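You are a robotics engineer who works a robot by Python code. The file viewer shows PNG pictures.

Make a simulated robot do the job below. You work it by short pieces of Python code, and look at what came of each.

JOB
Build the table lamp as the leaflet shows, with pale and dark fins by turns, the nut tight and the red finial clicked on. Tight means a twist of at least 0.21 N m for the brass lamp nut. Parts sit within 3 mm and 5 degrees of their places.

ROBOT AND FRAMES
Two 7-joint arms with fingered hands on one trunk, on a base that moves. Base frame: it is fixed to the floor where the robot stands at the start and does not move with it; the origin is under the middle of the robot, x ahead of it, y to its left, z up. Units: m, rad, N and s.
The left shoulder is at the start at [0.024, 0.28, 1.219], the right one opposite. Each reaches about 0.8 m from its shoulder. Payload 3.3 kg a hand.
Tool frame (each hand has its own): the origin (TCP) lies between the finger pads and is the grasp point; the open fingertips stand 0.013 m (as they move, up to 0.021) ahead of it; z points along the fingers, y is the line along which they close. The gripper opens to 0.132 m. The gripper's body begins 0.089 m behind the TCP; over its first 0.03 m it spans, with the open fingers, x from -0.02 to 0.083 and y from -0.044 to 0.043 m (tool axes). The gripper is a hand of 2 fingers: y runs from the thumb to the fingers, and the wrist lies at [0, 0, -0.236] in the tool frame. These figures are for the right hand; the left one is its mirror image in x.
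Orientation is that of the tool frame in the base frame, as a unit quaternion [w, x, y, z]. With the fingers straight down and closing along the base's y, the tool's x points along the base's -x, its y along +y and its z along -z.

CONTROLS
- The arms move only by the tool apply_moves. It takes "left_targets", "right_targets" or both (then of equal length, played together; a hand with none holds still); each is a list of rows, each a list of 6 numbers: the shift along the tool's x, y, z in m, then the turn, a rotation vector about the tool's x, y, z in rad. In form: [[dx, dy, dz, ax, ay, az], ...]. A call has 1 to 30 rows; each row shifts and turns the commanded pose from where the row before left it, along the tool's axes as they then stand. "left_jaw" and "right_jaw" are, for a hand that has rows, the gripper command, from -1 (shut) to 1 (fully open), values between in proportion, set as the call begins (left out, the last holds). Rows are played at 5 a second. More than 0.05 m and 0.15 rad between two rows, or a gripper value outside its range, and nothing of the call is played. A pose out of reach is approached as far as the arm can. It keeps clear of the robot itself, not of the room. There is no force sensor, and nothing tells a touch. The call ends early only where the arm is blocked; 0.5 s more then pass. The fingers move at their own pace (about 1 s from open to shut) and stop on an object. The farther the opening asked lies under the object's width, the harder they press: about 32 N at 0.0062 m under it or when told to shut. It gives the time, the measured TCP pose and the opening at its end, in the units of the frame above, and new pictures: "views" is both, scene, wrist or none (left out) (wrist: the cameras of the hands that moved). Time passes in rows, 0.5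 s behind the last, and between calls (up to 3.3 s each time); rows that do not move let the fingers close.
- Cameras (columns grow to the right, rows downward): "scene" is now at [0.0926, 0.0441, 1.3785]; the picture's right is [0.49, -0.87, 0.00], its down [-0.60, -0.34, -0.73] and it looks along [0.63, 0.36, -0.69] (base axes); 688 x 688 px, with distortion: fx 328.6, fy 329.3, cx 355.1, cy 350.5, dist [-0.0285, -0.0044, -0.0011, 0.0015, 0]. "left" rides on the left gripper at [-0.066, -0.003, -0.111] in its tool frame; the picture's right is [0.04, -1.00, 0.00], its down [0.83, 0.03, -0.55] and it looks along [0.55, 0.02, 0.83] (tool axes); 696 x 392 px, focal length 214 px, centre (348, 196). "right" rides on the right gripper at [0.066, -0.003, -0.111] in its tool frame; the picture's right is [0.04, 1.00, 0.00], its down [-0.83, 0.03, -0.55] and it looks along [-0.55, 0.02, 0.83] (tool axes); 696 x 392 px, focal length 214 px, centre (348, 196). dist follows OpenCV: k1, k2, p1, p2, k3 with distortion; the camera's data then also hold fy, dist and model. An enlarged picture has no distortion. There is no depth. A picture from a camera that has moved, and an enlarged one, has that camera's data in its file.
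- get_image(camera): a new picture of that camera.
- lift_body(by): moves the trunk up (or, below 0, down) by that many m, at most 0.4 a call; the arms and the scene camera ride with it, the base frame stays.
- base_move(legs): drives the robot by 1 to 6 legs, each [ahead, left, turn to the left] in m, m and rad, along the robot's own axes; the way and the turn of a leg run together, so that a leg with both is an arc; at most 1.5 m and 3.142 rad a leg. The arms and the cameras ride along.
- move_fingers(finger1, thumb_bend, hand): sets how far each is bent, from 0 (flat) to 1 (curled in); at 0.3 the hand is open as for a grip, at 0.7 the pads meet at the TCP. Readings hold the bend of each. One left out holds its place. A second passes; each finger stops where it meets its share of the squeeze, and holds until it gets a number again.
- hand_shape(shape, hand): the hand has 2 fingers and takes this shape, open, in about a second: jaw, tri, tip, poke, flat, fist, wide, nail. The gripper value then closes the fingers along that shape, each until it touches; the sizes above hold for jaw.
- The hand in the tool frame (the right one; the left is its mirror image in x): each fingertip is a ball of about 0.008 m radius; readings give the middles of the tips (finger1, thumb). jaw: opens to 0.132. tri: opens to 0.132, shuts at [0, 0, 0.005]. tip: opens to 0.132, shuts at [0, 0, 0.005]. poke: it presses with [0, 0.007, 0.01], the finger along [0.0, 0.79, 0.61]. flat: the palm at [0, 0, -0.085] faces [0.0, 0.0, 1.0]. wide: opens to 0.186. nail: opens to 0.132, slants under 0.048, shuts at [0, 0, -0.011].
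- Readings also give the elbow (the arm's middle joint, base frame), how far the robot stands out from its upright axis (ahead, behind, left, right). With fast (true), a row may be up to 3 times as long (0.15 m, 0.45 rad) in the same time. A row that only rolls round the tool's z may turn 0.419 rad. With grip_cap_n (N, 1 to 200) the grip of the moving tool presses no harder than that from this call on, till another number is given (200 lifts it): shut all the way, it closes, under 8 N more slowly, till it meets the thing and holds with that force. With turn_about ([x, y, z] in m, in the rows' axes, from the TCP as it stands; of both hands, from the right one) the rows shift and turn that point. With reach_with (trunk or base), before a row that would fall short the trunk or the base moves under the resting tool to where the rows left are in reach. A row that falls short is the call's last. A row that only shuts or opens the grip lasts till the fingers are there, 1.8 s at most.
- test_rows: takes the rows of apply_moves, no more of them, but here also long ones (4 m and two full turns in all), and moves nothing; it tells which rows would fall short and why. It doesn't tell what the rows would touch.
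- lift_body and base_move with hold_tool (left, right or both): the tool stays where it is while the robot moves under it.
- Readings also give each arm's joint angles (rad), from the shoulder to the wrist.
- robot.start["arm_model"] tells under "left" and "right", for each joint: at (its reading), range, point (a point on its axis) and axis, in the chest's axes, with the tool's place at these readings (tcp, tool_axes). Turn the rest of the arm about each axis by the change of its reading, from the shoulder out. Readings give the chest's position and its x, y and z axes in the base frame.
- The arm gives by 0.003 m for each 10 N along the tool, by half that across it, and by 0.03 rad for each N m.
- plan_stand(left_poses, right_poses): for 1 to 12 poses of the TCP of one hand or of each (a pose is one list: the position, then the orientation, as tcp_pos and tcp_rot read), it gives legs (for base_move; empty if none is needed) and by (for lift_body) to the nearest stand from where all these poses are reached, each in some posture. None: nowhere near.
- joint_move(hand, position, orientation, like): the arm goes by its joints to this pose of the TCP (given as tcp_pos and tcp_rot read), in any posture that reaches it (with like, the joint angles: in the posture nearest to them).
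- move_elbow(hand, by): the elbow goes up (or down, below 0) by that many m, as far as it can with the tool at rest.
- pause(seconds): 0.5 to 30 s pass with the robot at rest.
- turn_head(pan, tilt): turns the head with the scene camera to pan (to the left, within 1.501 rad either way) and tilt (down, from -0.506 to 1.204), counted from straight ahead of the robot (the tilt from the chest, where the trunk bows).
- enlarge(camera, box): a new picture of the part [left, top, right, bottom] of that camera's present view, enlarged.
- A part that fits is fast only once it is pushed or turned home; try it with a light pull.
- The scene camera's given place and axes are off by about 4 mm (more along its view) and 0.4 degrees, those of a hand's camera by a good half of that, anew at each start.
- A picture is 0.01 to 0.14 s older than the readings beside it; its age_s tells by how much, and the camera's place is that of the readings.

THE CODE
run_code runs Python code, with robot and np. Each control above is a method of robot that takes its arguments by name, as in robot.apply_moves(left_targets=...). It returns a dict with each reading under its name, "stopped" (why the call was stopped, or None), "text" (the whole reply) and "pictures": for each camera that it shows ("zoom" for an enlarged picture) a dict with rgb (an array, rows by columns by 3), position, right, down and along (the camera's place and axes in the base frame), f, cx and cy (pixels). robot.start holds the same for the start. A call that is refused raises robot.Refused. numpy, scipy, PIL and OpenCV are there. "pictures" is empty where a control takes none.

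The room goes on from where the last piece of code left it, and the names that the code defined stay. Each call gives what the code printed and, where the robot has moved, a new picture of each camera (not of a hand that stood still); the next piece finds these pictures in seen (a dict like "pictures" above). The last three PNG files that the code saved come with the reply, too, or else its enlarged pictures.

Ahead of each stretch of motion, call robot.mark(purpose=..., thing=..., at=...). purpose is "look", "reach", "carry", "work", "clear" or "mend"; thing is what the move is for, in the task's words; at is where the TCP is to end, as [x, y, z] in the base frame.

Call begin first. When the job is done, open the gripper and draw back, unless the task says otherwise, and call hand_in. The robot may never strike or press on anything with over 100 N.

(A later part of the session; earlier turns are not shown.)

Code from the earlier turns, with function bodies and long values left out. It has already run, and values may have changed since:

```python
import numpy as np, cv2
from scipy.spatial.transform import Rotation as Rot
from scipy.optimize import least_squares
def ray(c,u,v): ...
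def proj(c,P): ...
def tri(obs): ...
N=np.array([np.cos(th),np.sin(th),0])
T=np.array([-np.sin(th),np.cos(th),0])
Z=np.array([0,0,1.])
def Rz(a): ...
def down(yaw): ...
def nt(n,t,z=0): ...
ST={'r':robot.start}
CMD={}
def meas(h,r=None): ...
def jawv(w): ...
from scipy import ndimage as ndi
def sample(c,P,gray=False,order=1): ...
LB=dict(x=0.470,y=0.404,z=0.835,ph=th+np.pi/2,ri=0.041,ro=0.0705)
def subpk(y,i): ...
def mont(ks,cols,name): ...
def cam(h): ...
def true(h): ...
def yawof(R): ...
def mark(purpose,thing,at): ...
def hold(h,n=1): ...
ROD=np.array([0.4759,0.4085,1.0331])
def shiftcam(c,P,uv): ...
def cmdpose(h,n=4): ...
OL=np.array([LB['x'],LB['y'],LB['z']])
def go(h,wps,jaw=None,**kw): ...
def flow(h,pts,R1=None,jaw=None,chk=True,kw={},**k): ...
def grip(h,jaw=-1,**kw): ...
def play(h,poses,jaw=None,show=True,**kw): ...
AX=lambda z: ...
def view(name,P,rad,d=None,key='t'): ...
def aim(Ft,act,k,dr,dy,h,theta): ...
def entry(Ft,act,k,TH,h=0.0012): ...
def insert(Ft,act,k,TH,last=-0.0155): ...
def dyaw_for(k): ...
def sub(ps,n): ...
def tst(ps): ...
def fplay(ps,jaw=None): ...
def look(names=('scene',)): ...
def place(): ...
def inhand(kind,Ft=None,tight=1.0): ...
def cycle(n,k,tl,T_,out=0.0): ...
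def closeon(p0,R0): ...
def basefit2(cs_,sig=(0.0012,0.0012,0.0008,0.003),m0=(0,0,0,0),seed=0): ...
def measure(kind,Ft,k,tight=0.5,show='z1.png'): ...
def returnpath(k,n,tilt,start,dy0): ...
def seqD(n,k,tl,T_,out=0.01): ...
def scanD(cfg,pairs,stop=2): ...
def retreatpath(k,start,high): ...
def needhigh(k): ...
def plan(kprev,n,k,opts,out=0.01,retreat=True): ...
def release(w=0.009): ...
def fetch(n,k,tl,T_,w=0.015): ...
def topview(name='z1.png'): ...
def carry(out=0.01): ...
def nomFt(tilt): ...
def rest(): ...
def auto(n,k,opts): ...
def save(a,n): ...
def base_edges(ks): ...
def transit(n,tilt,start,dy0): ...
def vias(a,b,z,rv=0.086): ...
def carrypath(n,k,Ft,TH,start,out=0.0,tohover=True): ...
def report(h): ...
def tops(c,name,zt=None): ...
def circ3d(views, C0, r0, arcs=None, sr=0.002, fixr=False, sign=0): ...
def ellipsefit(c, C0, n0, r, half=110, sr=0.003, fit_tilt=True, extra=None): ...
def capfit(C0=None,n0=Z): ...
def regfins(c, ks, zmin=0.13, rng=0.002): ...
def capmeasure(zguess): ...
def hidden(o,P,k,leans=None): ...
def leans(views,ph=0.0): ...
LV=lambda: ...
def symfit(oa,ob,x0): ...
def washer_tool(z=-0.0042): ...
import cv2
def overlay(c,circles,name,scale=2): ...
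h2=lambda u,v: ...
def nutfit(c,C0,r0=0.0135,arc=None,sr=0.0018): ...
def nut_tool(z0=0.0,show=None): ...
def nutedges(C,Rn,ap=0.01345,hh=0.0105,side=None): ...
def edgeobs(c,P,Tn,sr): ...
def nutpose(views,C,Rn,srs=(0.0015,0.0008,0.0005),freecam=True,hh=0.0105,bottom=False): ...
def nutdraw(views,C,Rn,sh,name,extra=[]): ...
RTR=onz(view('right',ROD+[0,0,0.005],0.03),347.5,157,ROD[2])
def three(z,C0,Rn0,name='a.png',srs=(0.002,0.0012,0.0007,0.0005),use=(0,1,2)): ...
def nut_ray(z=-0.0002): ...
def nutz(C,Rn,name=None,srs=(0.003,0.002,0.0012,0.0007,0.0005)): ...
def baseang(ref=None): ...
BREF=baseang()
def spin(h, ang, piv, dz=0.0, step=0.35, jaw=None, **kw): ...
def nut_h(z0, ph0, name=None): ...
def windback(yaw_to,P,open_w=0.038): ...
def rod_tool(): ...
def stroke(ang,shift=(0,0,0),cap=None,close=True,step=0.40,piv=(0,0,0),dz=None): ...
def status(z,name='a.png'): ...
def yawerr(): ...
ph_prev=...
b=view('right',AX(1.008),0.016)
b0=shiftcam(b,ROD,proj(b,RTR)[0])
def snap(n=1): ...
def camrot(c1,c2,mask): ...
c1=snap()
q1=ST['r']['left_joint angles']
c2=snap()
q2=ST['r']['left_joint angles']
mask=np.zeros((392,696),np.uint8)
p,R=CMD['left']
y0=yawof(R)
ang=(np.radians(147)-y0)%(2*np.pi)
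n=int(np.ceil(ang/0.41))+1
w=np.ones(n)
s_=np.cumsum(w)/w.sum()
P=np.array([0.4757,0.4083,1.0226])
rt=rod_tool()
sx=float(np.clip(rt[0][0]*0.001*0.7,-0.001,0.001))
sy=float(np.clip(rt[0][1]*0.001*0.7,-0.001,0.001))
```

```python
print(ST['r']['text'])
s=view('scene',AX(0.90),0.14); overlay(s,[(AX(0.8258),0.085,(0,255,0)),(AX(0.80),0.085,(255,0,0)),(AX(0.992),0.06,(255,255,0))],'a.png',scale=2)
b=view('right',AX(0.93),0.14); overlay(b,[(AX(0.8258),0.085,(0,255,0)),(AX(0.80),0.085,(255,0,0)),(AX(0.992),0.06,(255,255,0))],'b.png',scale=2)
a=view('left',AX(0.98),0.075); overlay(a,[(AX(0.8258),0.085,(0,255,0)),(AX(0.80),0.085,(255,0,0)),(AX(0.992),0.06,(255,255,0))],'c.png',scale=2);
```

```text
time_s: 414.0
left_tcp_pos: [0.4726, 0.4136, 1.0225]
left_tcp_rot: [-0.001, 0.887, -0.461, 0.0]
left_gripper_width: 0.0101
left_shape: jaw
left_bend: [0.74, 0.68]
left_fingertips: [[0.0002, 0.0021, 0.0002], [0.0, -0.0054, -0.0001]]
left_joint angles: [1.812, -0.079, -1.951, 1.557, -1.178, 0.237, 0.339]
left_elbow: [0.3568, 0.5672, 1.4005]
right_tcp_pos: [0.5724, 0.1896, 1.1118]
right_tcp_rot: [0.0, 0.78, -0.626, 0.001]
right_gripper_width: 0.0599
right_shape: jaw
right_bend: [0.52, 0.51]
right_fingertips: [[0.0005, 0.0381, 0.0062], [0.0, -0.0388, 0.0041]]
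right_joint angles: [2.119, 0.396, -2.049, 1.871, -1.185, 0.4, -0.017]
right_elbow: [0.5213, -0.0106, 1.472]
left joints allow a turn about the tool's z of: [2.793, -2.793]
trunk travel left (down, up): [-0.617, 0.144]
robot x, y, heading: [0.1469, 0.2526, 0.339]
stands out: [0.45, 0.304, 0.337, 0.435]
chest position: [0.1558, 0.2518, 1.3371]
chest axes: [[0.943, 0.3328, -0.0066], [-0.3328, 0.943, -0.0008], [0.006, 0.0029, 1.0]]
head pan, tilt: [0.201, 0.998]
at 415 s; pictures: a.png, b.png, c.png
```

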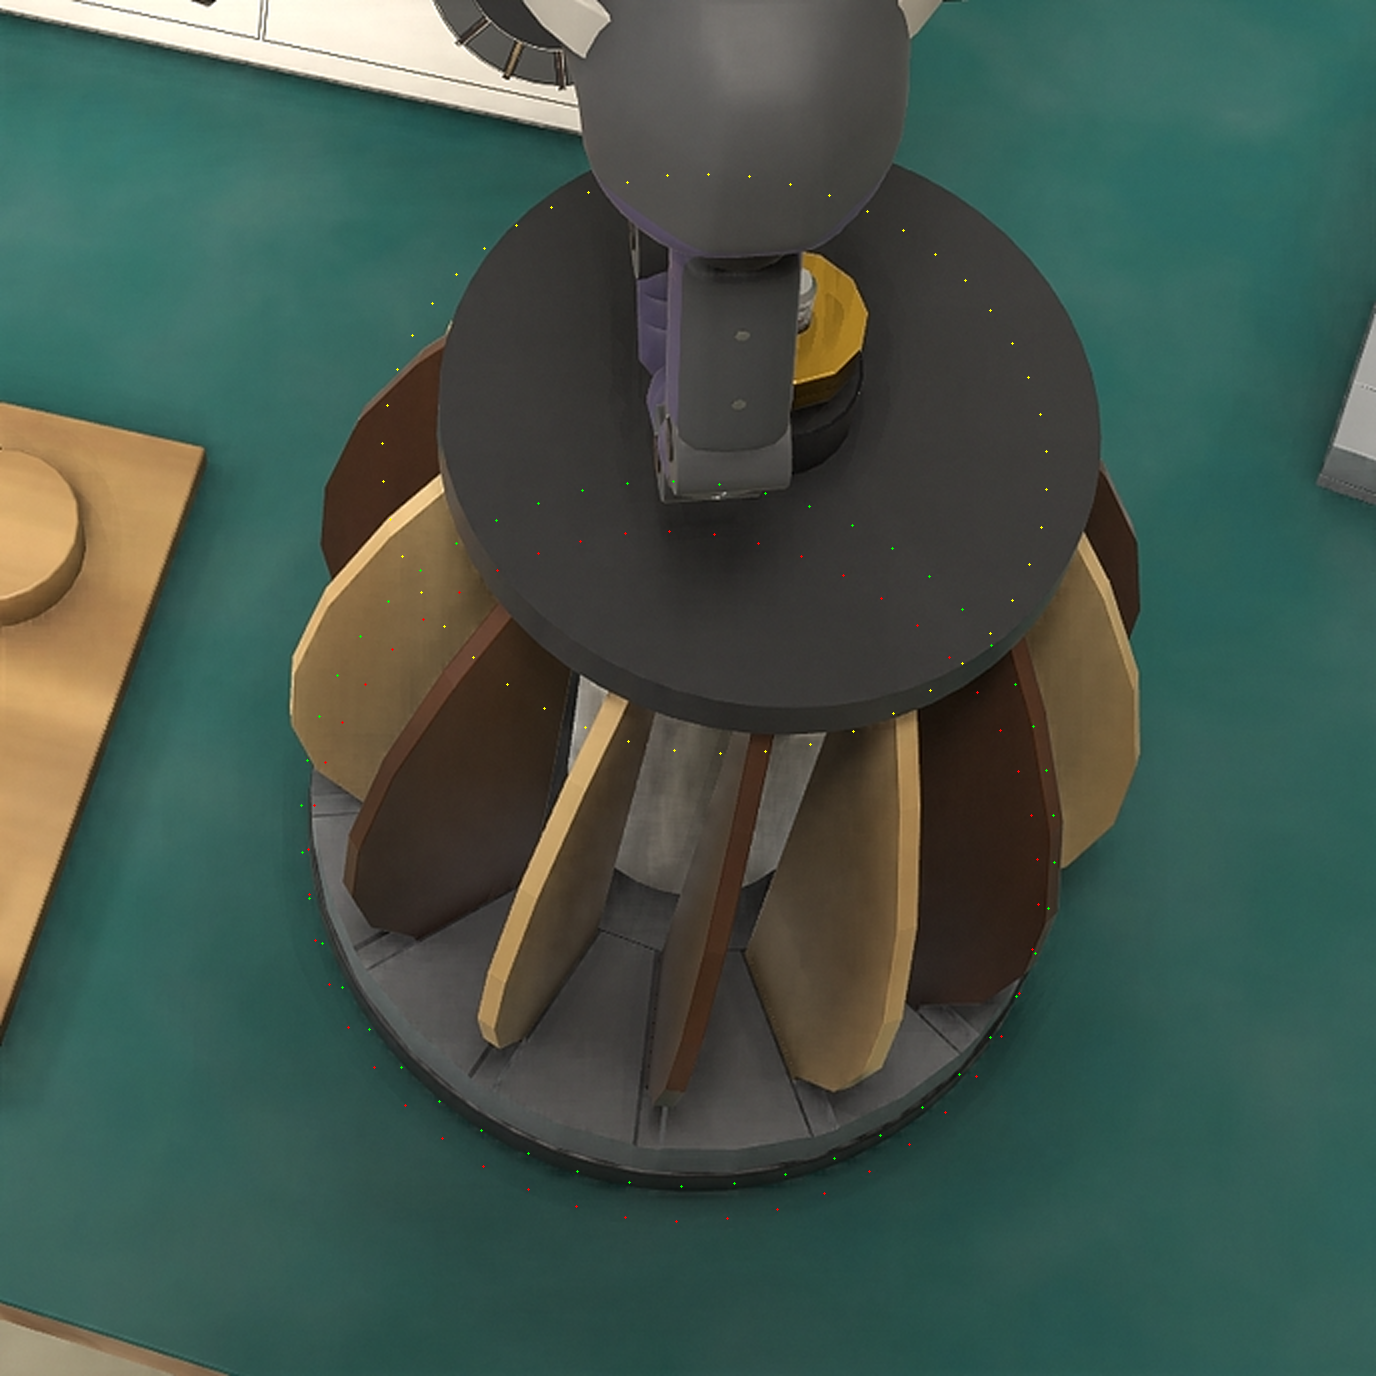

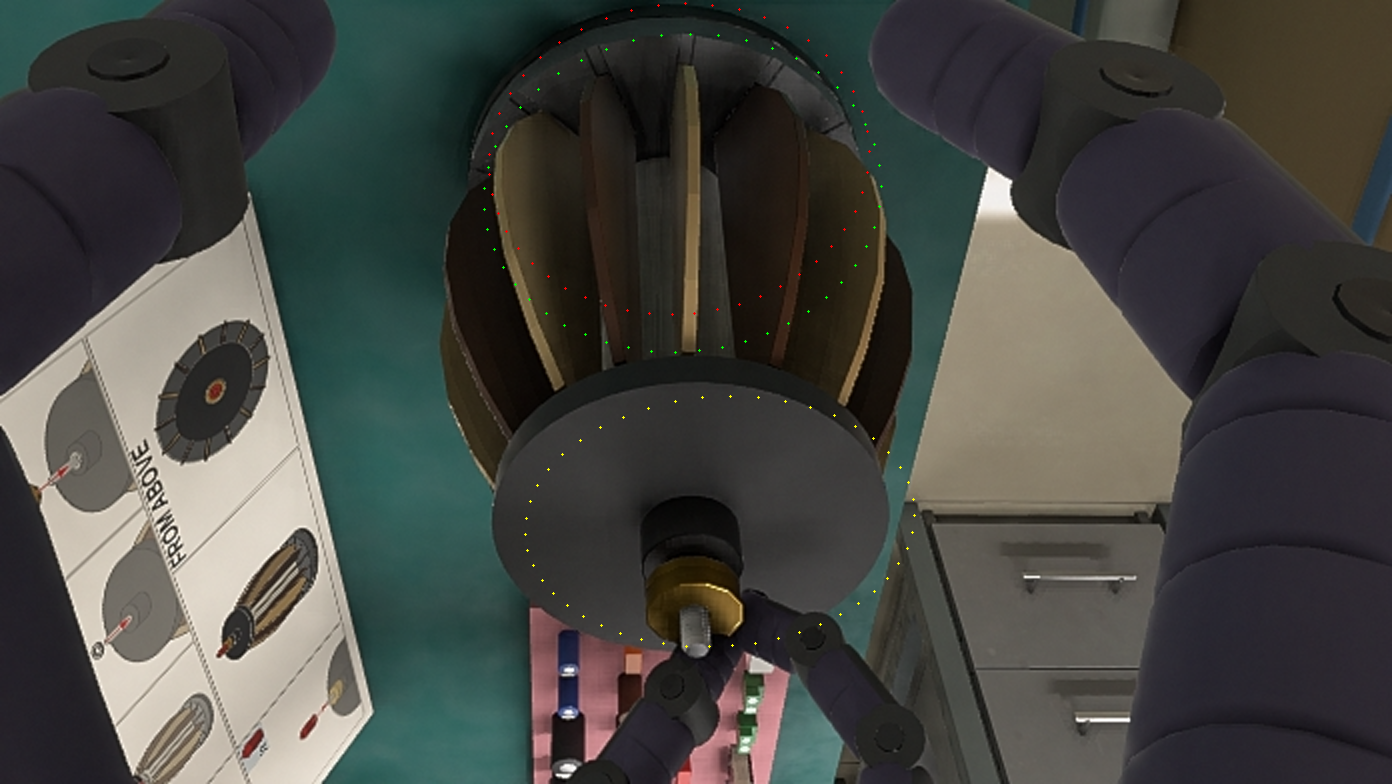

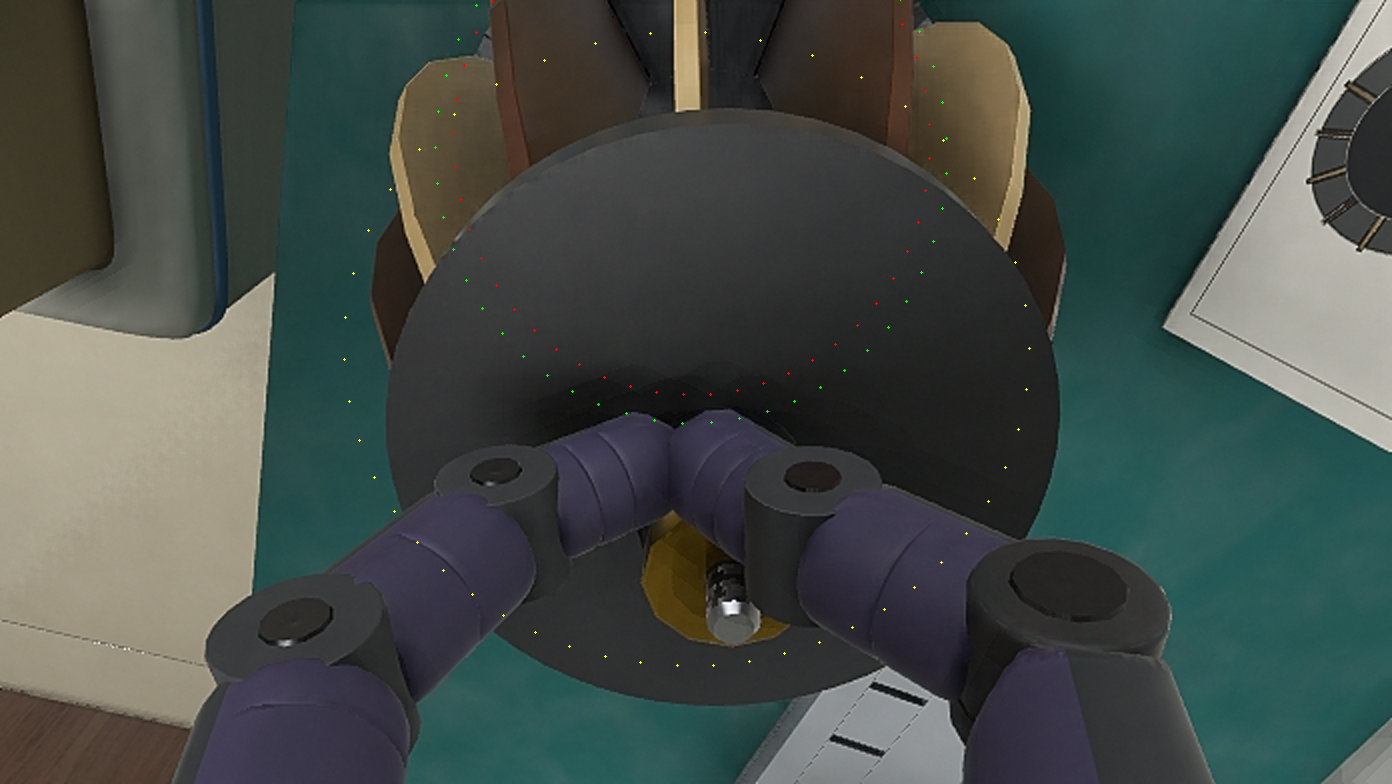

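```python
CMD['left']=cmdpose('left'); p,R=CMD['left']; print(p,meas('left')[0])
q=p+R@[-0.022,0,0]
mark('mend','table lamp',q)
flow('left',[q],vmax=0.0017,v0=0.001,v1=0.0017)
s=view('scene',AX(0.90),0.14); overlay(s,[(AX(0.8258),0.085,(0,255,0)),(AX(0.992),0.06,(255,255,0))],'a.png',scale=2)
b=view('right',AX(1.02),0.04); b0=shiftcam(b,ROD,proj(b,RTR)[0]); overlay(b0,[(ROD,0.003,(255,0,0))],'b.png',scale=1)
a=view('left',AX(1.02),0.035); overlay(a,[(ROD,0.003,(255,0,0))],'c.png',scale=1);
print(baseang(BREF))
```

```text
[0.4719 0.407  1.0198] [0.4726 0.4136 1.0225]
t 417.7 l [0.4622 0.4276 1.023 ] w 0.0 q [ 1.81 -0.01 -1.94  1.65 -1.18  0.2   0.36]
   big err [ 2.8  1.9  4.1 -0.5  1.8  3. ] aim differs by [3.2 1.7 2.8] [ 0.  -0.1  0. ]
   err [-0.3  0.2  1.3] [-0.3  0.9  0.4] tips [[7.1, 5.0], [-2.6, 2.7]]
(np.float64(-3.29170640334487), np.float32(0.31))
at 418 s; pictures: scene, left, a.png, b.png, c.png
```

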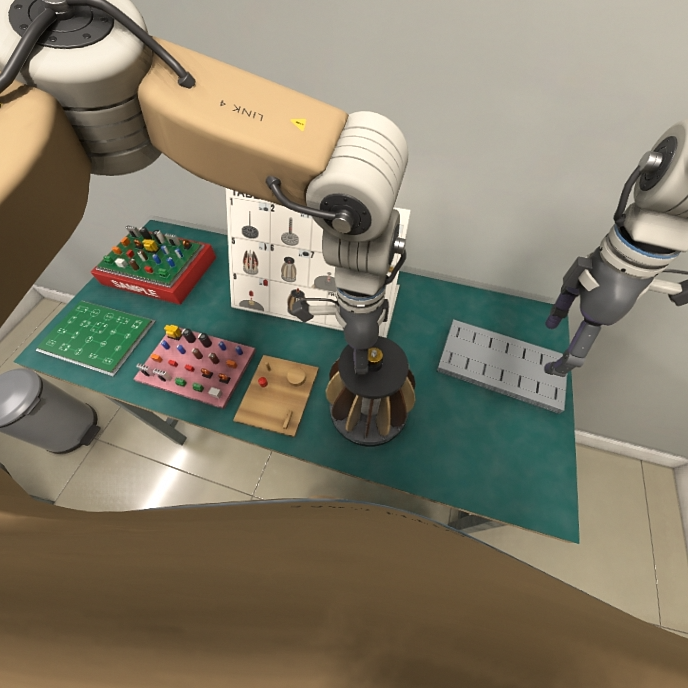

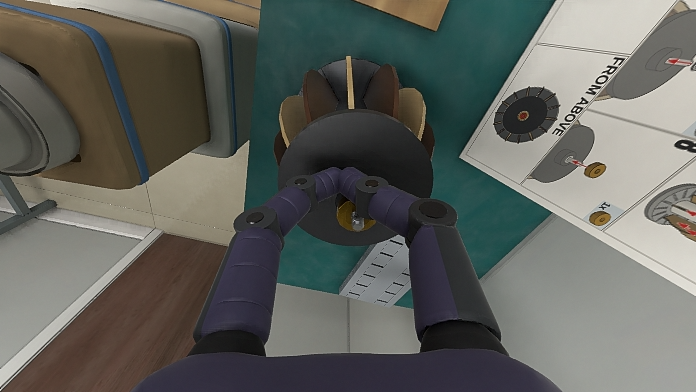

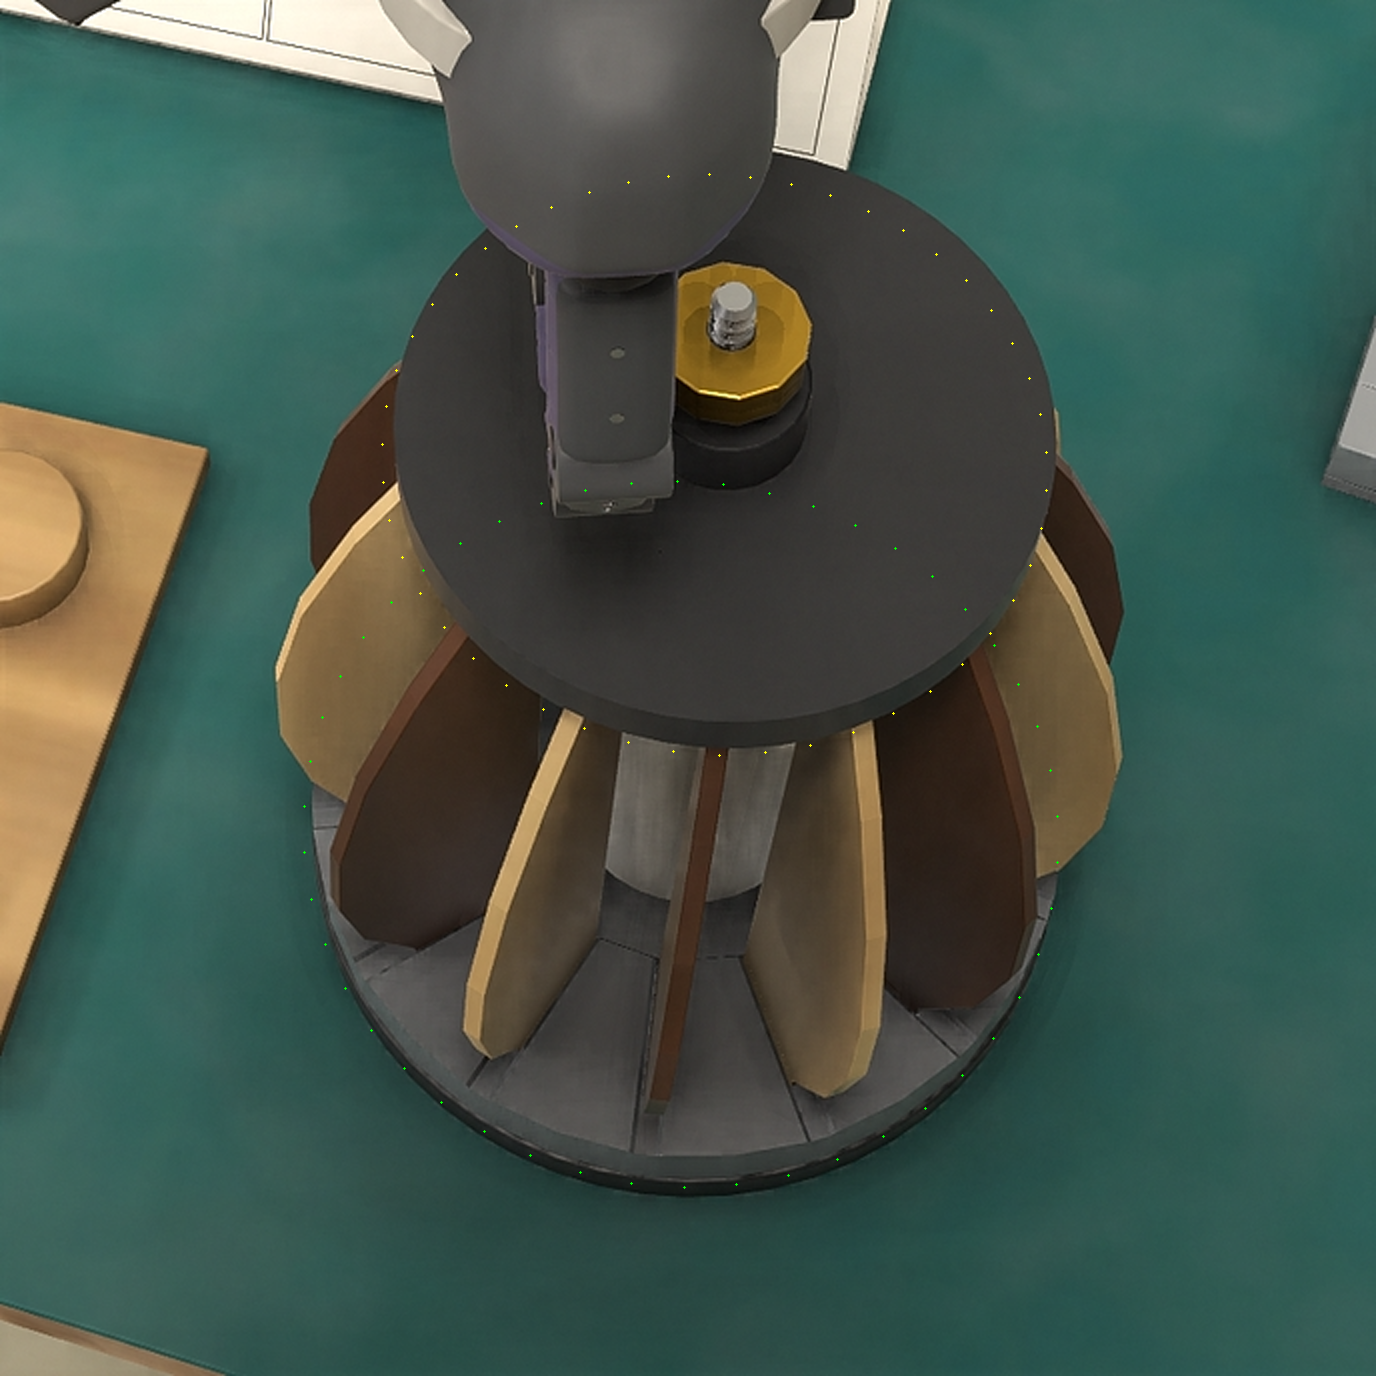

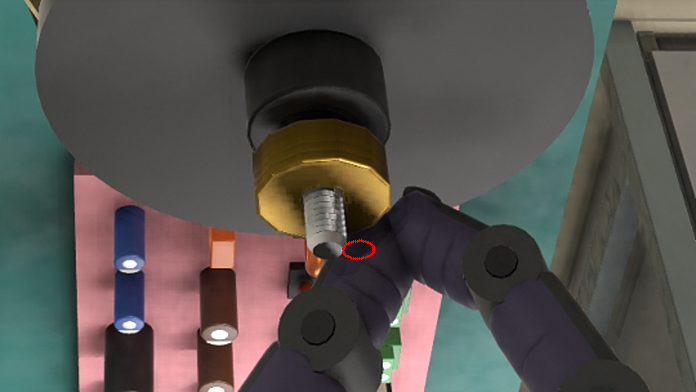

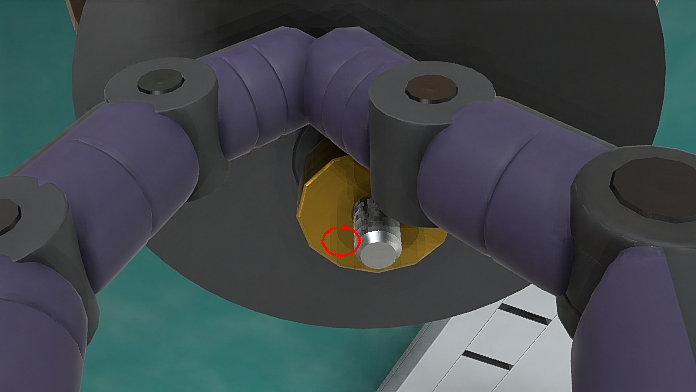

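```python
Pr,e=tri([(s,*h2(734,297)),(b0,327,251),(a,377.5,256)]); print(Pr,(Pr-ROD)*1000,e)
Pr2,e=tri([(s,*h2(734,297)),(b0,327,251)]); print(Pr2,(Pr2-ROD)*1000,e)
cs=[view('scene',OL,0.10),view('right',OL,0.10),view('left',OL,0.10)]
for c_ in cs: print(basefit2([c_],sig=(0.002,0.002,0.0008,0.02),m0=(*(Pr2-ROD)[:2],0,0)))
save(cs[0]['rgb'],'a.png')
```

```text
[0.482  0.4098 1.0338] [6.1025 1.3374 0.7125] [0.0003, 0.0002, 0.0004]
[0.4819 0.4101 1.0335] [5.9689 1.605  0.3559] [0.0001, 0.0001]
(array([ 0.0062,  0.0021,  0.0001, -0.0674]), np.float64(29.42581416324075))
(array([ 0.0044,  0.0013,  0.0001, -0.033 ]), np.float64(23.274501974037516))
(array([ 0.0056,  0.0024, -0.0001, -0.005 ]), np.float64(14.423718266096222))
at 418 s; pictures: a.png
```

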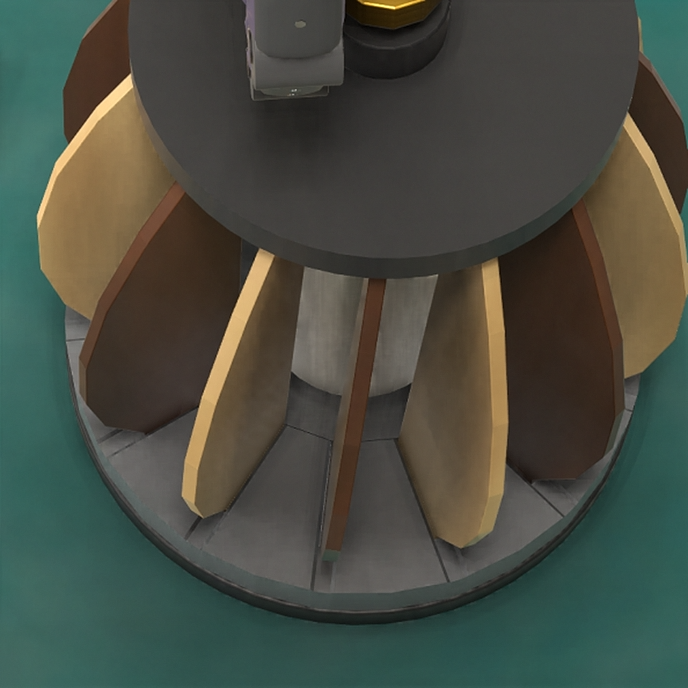

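```python
ROD0,OL0,PH0,RTR0=ROD.copy(),OL.copy(),LB['ph'],RTR.copy()
dxy=np.array([0.0060,0.0016,0]); ROD=ROD0+dxy; OL=OL0+dxy; LB['ph']=PH0-0.067
cs=[view('scene',OL,0.10),view('right',OL,0.10),view('left',OL,0.10)]
for c_ in cs: print(basefit2([c_],sig=(0.0015,0.0015,0.0008,0.02)))
RTR=RTR0+dxy
b=view('right',AX(1.022),0.02); b0=shiftcam(b,ROD,proj(b,RTR)[0]); overlay(b0,[(ROD,0.003,(255,0,0))],'b.png',scale=1)
c=view('scene',AX(1.022),0.025); overlay(c,[(ROD,0.003,(255,0,0))],'a.png',scale=1)
for ph in (0,10,20): print(nut_h(1.0222,np.radians(ph)))
print(nutfit(c,AX(1.0222),arc=np.radians(np.arange(170,420,1.5))))
leans(LV())
```

```text
(array([ 0.0004, -0.0001,  0.0001, -0.0017]), np.float64(37.31411052823635))
(array([ 0.0018,  0.0002, -0.0001, -0.0053]), np.float64(37.07992818739587))
(array([ 0.0001, -0.0005,  0.    ,  0.    ]), np.float64(24.457315042836917))
(np.float64(-10.85), np.float64(23.0), 31)
(np.float64(-10.8), np.float64(17.9), 22)
(np.float64(-10.87), np.float64(19.7), 53)
(array([0.4823, 0.4101, 1.0222]), np.float64(0.013612962521589066), np.float64(20.182131453378293), 165, 167)
shift (np.float64(0.5), np.float64(-3.0)) {0: (-3.7, 0.38), 1: (0.3, 0.51), 2: (6.0, 0.5), 3: (6.0, 0.62), 4: (6.0, 0.62), 5: (6.0, 0.59), 6: (5.7, 0.47), 7: (6.7, 0.41), 8: (3.4, 0.37)}
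shift (np.float64(-4.0), np.float64(-1.0)) {4: (3.7, 0.28), 5: (0.3, 0.47), 6: (5.4, 0.48), 7: (5.7, 0.6), 8: (0.3, 0.53), 9: (-5.7, 0.51), 10: (-4.7, 0.42), 11: (-4.4, 0.45)}
shift (np.float64(0.0), np.float64(2.0)) {0: (-6.0, 0.48), 1: (0.0, 0.68), 2: (6.0, 0.5), 3: (5.7, 0.43), 4: (6.4, 0.33), 12: (-6.0, 0.39), 13: (-6.0, 0.42)}
at 418 s; pictures: b.png, a.png
```

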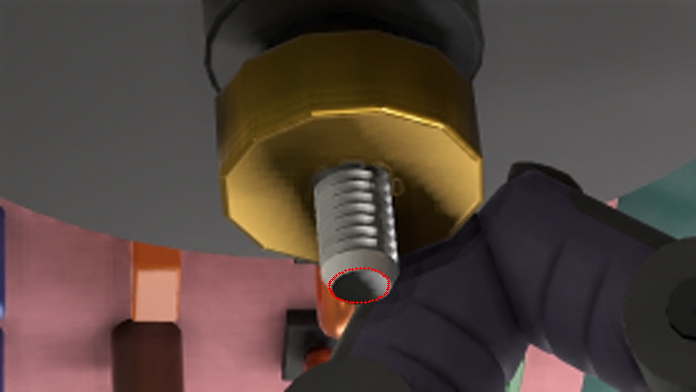

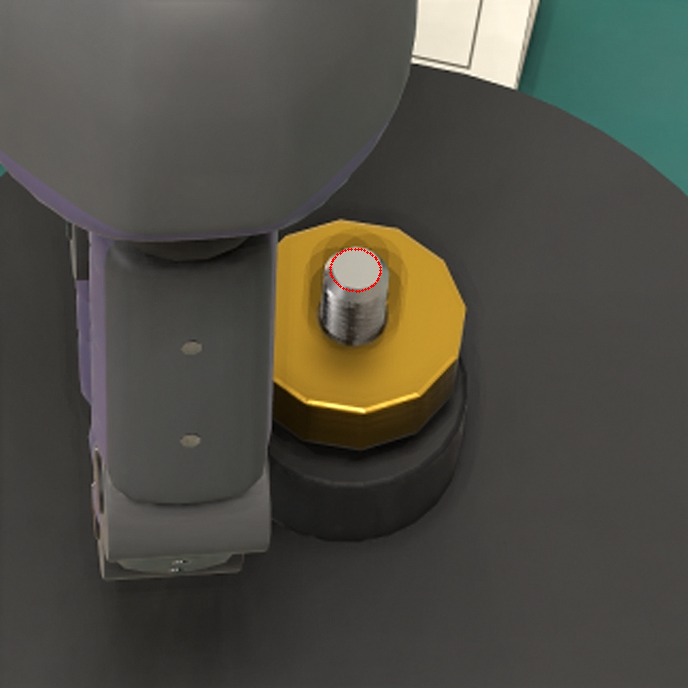

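```python
p,R=CMD['left']; print(p, R.T@(AX(1.0222)-p)*1000)
goal=AX(1.0222)+[-0.0002,-0.0002,0.0]
mark('mend','brass lamp nut',goal)
grip('left',jaw=jawv(0.040))
CMD['left']=cmdpose('left'); p,R=CMD['left']; print(p)
R1=down(np.radians(110))
flow('left',[goal-0.020*down(np.radians(120))[:,0],goal],R1=R1,vmax=0.007,v0=0.003,v1=0.003,rad=0.006)
rt=rod_tool(); print(rt, nut_h(1.0222,np.radians(20),'a.png'),'yaw err',yawerr())
a=view('left',AX(1.0222),0.022); save(a['rgb'],'b.png')
def baseang(ref=None):
    c=view('scene',OL,0.11); an=np.radians(np.arange(165,250,0.05)); rr=np.linspace(0.070,0.080,8)
    P=OL+rr[:,None,None]*np.stack([np.cos(an),np.sin(an),0*an],-1)[None]; I=sample(c,P).mean((0,2)); I=I-ndi.gaussian_filter1d(I,60)
    if ref is None: return I
    cc=np.correlate(I,ref,'full'); m=len(I)-1; w=cc[m-200:m+201]; return round(float((subpk(w,w.argmax())-200)*0.05),2),round(float(w.max()/np.sqrt((I@I)*(ref@ref))),2)
BREF=baseang()
```

```text
[0.4625 0.4267 1.0226] [24.7601 -6.4407  0.4001]
t 418.7 l [0.4624 0.4275 1.023 ] w 0.0398 q [ 1.81 -0.01 -1.94  1.65 -1.18  0.21  0.36]
   err [-0.2  0.1  1.2] [-0.1  0.8  0.4] tips [[27.7, 4.9], [-28.0, 4.5]]
[0.4622 0.4276 1.023 ]
t 420.1 l [0.4813 0.409  1.0222] w 0.0401 q [ 1.83 -0.11 -1.99  1.51 -1.14  0.27  0.06]
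   err [-0.2  0.   0.4] [-0.4 -0.9  0. ] tips [[28.2, 4.4], [-28.0, 4.5]]
(array([-0.72, -0.18,  0.38]), np.float64(29.6), 213) (np.float64(-10.74), np.float64(20.1), 53) yaw err (np.float64(-1.1), np.float64(-0.9))
at 420 s; pictures: scene, left, a.png, b.png
```

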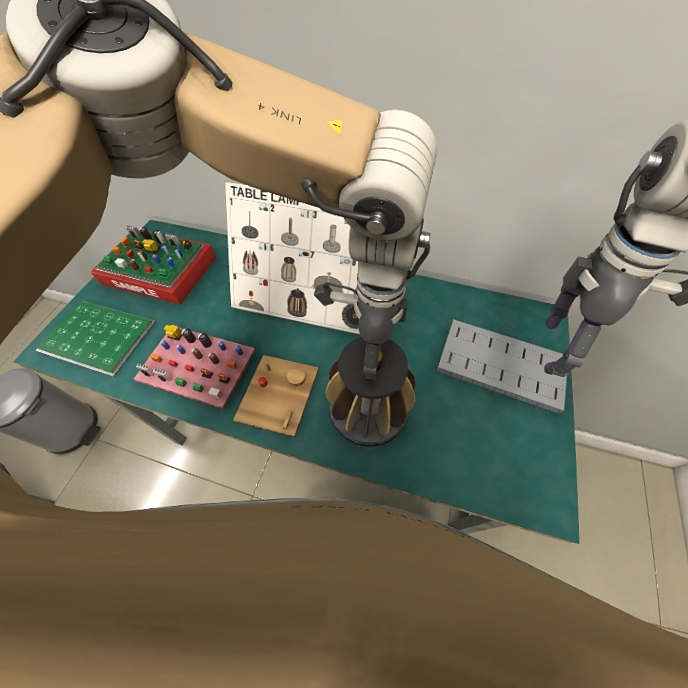

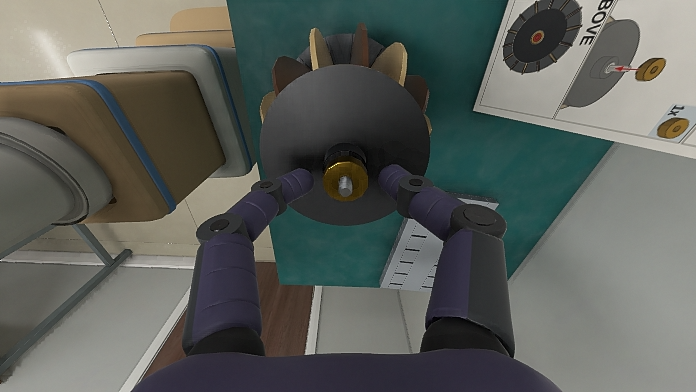

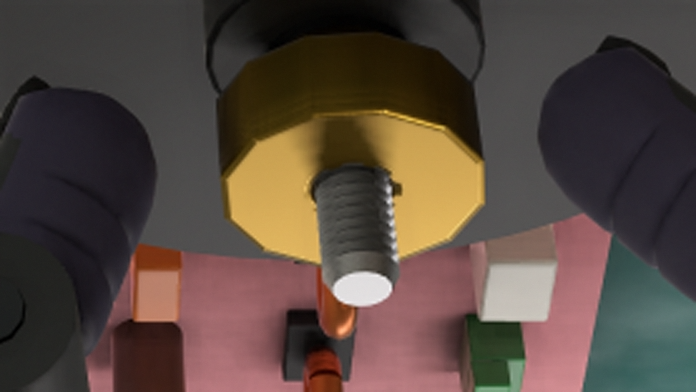

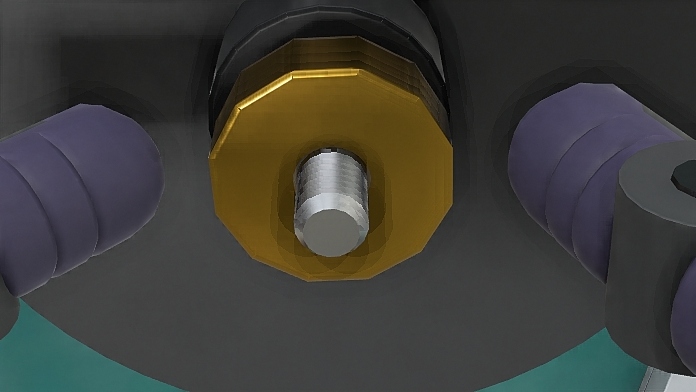

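```python
def ballfit(c,uv0,rpx,a0,a1):
    L=np.log(c['rgb'].astype(float)+10); uv=np.array(uv0,float); r_=rpx
    for sr in (12,7,4):
        pts=[]
        for t in np.radians(np.linspace(a0,a1,50)):
            e=np.array([np.cos(t),np.sin(t)]); ss=np.linspace(r_-sr,r_+sr,41); q=uv+ss[:,None]*e
            I=np.stack([ndi.map_coordinates(L[...,ch],[q[:,1],q[:,0]],order=1,mode='nearest') for ch in range(3)],1)
            gd=np.linalg.norm(ndi.gaussian_filter1d(I,1.5,axis=0,order=1),axis=1); j=gd.argmax()
            if 1<j<39: pts.append(uv+e*np.interp(subpk(gd,j),np.arange(41),ss))
        pts=np.array(pts); s_=least_squares(lambda x:np.r_[np.linalg.norm(pts-x[:2],axis=1)-x[2],(x[2]-rpx)/1.0],[*uv,r_],loss='soft_l1'); uv=s_.x[:2]; r_=s_.x[2]
    return uv,r_
b=view('right',AX(1.022),0.02); b0=shiftcam(b,ROD,proj(b,RTR)[0]); pt,Rt=true('left')
a=view('left',AX(1.0222),0.022)
ra=0.008*a['f']/((pt+Rt@[0,0,0.0045]-a['position'])@a['along']); rb=0.008*b0['f']/((pt+Rt@[0,0,0.0045]-b0['position'])@b0['along']); print(ra,rb)
A1=ballfit(a,(98,168),ra,-95,45); A2=ballfit(a,(574,150),ra,150,275); B1=ballfit(b0,(87,157),rb,-80,45); B2=ballfit(b0,(609,120),rb,135,260); print(A1,A2,B1,B2)
F1,e1=tri([(a,*A1[0]),(b0,*B2[0])]); F2,e2=tri([(a,*A2[0]),(b0,*B1[0])])
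Rr,e3=tri([(a,331,233),(b0,363,287)])
for nm,P_ in (('f1',F1),('f2',F2),('mid',(F1+F2)/2),('rodtop',Rr)): print(nm,(Rt.T@(P_-pt)*1000).round(2))
print(e1,e2,e3); save(a['rgb'],'a.png')
```

```text
69.74214914458629 76.52116066179664
(array([ 91.2408, 177.4959]), np.float64(71.93492544870662)) (array([585.3948, 162.6597]), np.float64(77.75173200636424)) (array([ 68.9539, 175.3777]), np.float64(87.48616568805785)) (array([618.5391, 131.2079]), np.float64(80.75102407020623))
f1 [ 0.29 27.86  4.94]
f2 [  0.19 -29.27   3.72]
mid [ 0.24 -0.71  4.33]
rodtop [ -0.55  -0.13 -10.22]
[0.0001, 0.0001] [0.0003, 0.0003] [0.0, 0.0]
at 420 s; pictures: a.png
```

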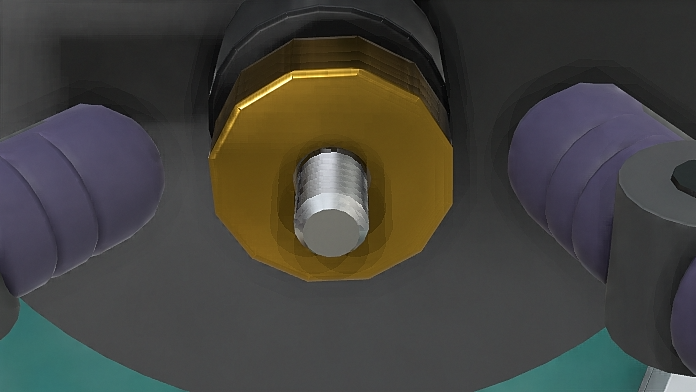

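```python
p,R=CMD['left']
go('left',[(p+R@[-0.0008,0.0003,0.0004],None,dict(n=1))])
def rodxy(name=None):
    b=view('right',AX(1.022),0.02); b0=shiftcam(b,ROD,proj(b,RTR)[0]); pt,Rt=true('left'); a=view('left',AX(1.0222),0.022)
    Ct,ph,n=nut_tool(); C0=pt+Rt@Ct; yw=yawof(Rt)
    Cb,Rn_,_,n1,_=nutpose([b0],AX(1.0222),Rz(yw+np.radians(ph)),srs=(0.0015,0.001,0.0006,0.0004),freecam=False)
    P,e=tri([(a,*proj(a,C0)[0]),(b0,*proj(b0,Cb)[0])])
    if name: mont([a['rgb'],b['rgb']],2,name)
    return 'nut in tool',(Rt.T@(P-pt)*1000).round(2).tolist(),'phase in tool',round(float(ph),1),'world',round(float(np.degrees(np.arctan2(Rn_[1,0],Rn_[0,0]))%30),1),'right px',(proj(b0,Cb)[0]-proj(b0,AX(1.0222))[0]).round(1).tolist()
o=rodxy(); print(o)
if abs(o[1][0]-0.24)<0.6:
    r=play('left',hold('left',2),jaw=-1,grip_cap_n=20,show='left'); report('left')
    print(rodxy('a.png'),baseang(BREF),yawerr())
```

```text
t 420.7 l [0.4816 0.4101 1.0246] w 0.0401 q [ 1.86 -0.11 -2.01  1.53 -1.11  0.3   0.09]
   err [ 0.3 -0.2  2.5] [ 0.5 -0.4  2.8] tips [[28.2, 4.4], [-28.0, 4.5]]
('nut in tool', [0.74, -1.3, 2.5], 'phase in tool', 29.3, 'world', 19.6, 'right px', [-9.4, -5.3])
t 422.2 l [0.4812 0.4109 1.0212] w 0.0227 q [ 1.86 -0.11 -2.01  1.53 -1.11  0.3   0.09]
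   err [ 1.  -0.3 -0.3] [ 0.1  0.4 -0.6] tips [[18.0, 4.6], [-19.4, 4.4]]
('nut in tool', [0.04, -0.64, -0.02], 'phase in tool', 29.4, 'world', 20.0, 'right px', [-8.8, -5.6]) (0.04, 0.99) (np.float64(4.6), np.float64(3.6))
at 422 s; pictures: scene, left, a.png
```

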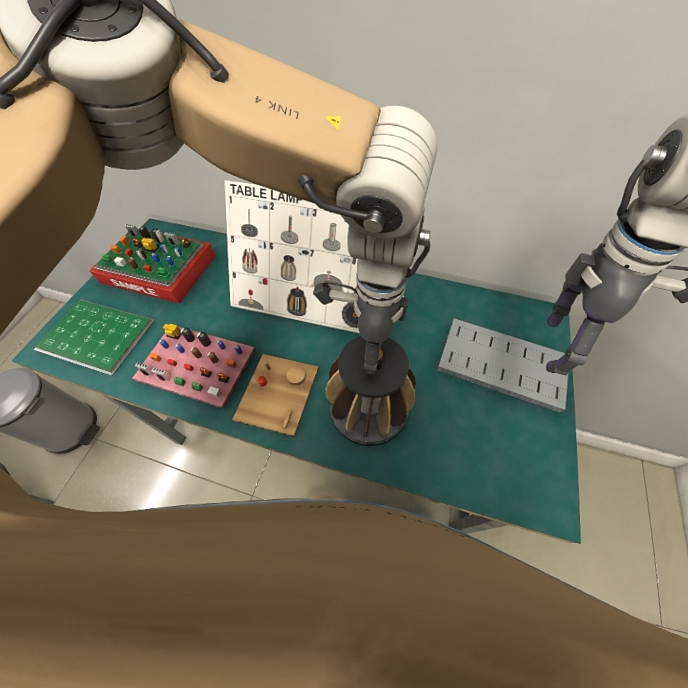

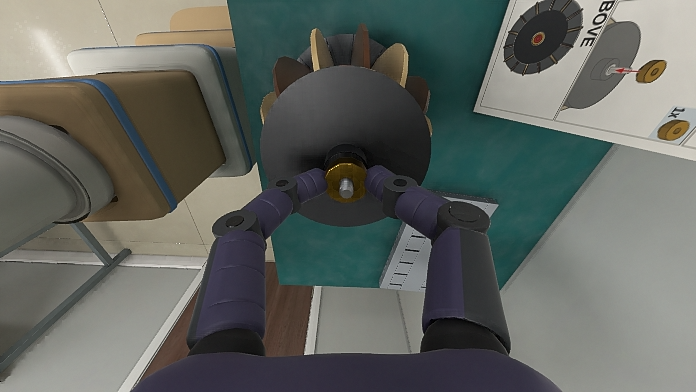

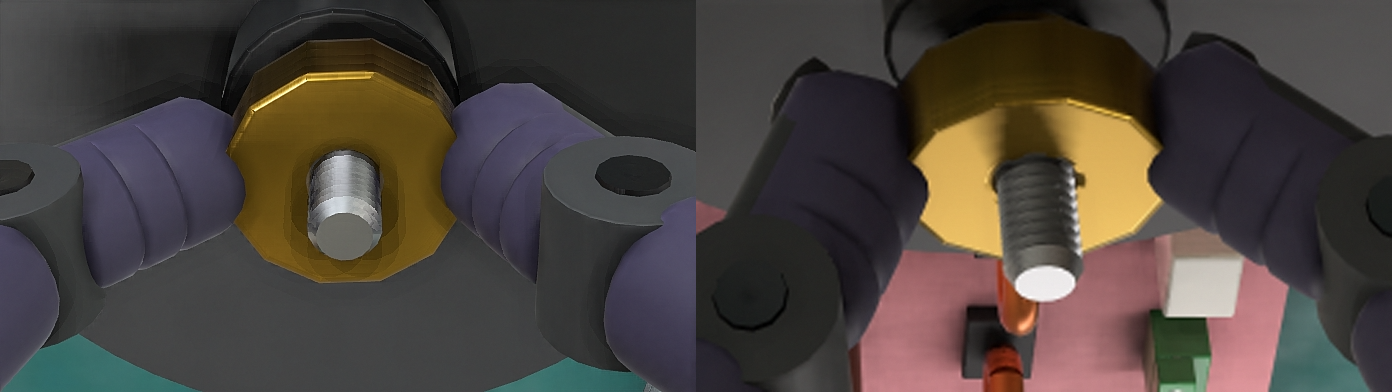

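```python
mask=np.zeros((392,696),np.uint8); mask[0:205,470:690]=255; mask[205:385,530:690]=255; mask[240:345,280:420]=255; mask[215:385,5:165]=255
cref=snap(); yref=yawof(CMD['left'][1])
def camrot(c1,c2,mask,guess=0.0):
    g1=cv2.cvtColor(np.ascontiguousarray(c1['rgb']),cv2.COLOR_RGB2GRAY); g2=cv2.cvtColor(np.ascontiguousarray(c2['rgb']),cv2.COLOR_RGB2GRAY)
    p1=cv2.goodFeaturesToTrack(g1,300,0.015,5,mask=mask)[:,0]
    o=np.array(c1['position']); D=np.array([ray(c1,u,v)[1] for u,v in p1]); tcp=CMD['left'][0]
    t=(0.80-o[2])/np.minimum(D[:,2],-1e-3); Pt=o+D*t[:,None]; n_=Pt@N; t_=Pt@T; on=(n_>0.44)&(n_<0.95)&(t_>-0.13)&(t_<1.2)
    t=np.where(on,t,np.minimum((0.15-o[2])/np.minimum(D[:,2],-1e-3),2.0)); P=o+D*t[:,None]
    nl=np.cos(0.35)*N-np.sin(0.35)*Z; tl=((nt(0.766,0.3,0.80)-o)@nl)/np.maximum(D@nl,1e-3); Pl=o+D*tl[:,None]; lf=(Pl[:,2]>0.80)&(Pl[:,2]<1.1)&(Pl@T>0.235)&(Pl@T<0.65)&(tl<t)
    P=np.where(lf[:,None],Pl,P)
    pr=lambda x,P:proj(c1,tcp+(P-tcp-x[3:])@Rot.from_rotvec(x[:3]).as_matrix())
    x=np.array([0,0,guess,0,0,0.]); init=pr(x,P).astype(np.float32)
    g2=np.clip(g2*(g1[mask>0].mean()/g2[mask>0].mean()),0,255).astype(np.uint8)
    p2,st,er=cv2.calcOpticalFlowPyrLK(g1,g2,p1[:,None].copy(),init[:,None].copy(),winSize=(11,11),maxLevel=1,criteria=(3,60,0.001),flags=cv2.OPTFLOW_USE_INITIAL_FLOW)
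    k=st[:,0]>0; P=P[k]; p2=p2[k,0]
    s_=least_squares(lambda x:np.r_[(pr(x,P)-p2).ravel()/0.12,x[3:]/0.001],x,loss='cauchy',x_scale=1e-3)
    return (s_.x*1000).round(2),int((np.abs(s_.fun)<2).sum()),len(s_.fun)
def twist(deg,n=2):
    p,R=CMD['left']; piv=np.array([0.0001,-0.0006,0]); c_=p+R@piv; ps=[]
    for x in np.arange(1,n+1)/n:
        R2=R@Rz(np.radians(deg)*x); ps.append((c_-R2@piv,R2))
    play('left',ps,show='left'); report('left')
    dy=(yawof(CMD['left'][1])-yref+np.pi)%(2*np.pi)-np.pi; x,n1,n2=camrot(cref,snap(),mask,dy)
    print('asked',round(dy*1000,1),'got',x,'lag',round(x[2]-dy*1000,1),n1,n2,'yaw err',yawerr())
    print(rodxy('a.png'),'base',baseang(BREF))
mark('work','brass lamp nut',CMD['left'][0])
twist(4)
```

```text
t 422.9 l [0.4809 0.4111 1.0215] w 0.0225 q [ 1.87 -0.11 -2.02  1.53 -1.1   0.3   0.02]
   err [ 0.6 -0.1  0.8] [-0.2  0.5 -0.3] tips [[17.5, 4.4], [-19.4, 4.4]]
asked -69.8 got [  0.09   2.34 -64.55  -0.21   0.19   0.27] lag 5.3 125 243 yaw err (np.float64(7.6), np.float64(7.3))
('nut in tool', [0.63, -0.96, 0.95], 'phase in tool', 0.7, 'world', 17.5, 'right px', [-10.0, -5.6]) base (-0.0, 0.99)
at 423 s; pictures: scene, left, a.png
```

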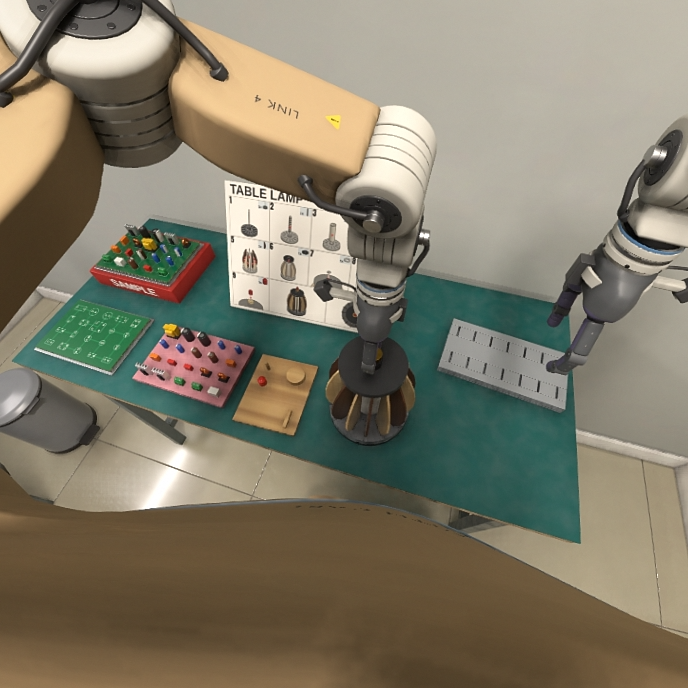

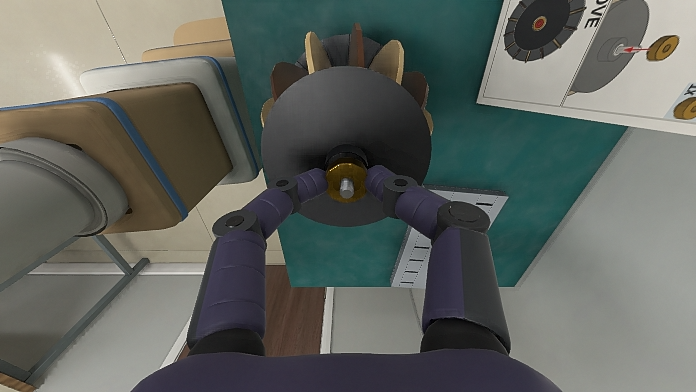

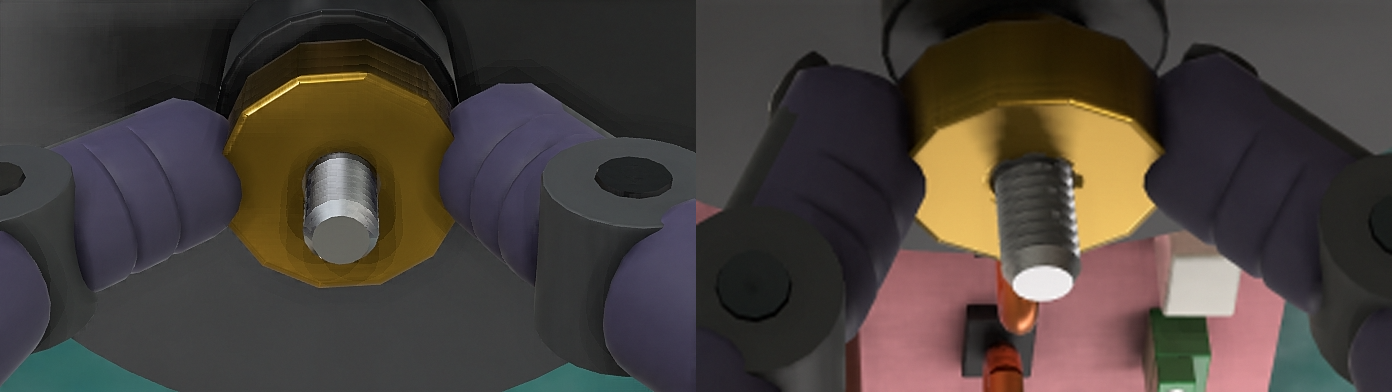

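```python
twist(4)
```

```text
t 423.6 l [0.481  0.4113 1.0211] w 0.0225 q [ 1.87 -0.1  -2.03  1.54 -1.08  0.3  -0.04]
   err [-0.3 -0.9  1.1] [-0.1  0.7 -0.7] tips [[18.3, 4.8], [-19.4, 4.4]]
asked -139.6 got [  -8.     -2.24 -136.92   -0.48    0.2    -0.24] lag 2.7 47 189 yaw err (np.float64(6.3), np.float64(3.1))
('nut in tool', [0.67, -1.4, 0.81], 'phase in tool', 1.0, 'world', 14.5, 'right px', [-8.2, -5.9]) base (-0.07, 0.99)
at 424 s; pictures: scene, left, a.png
```

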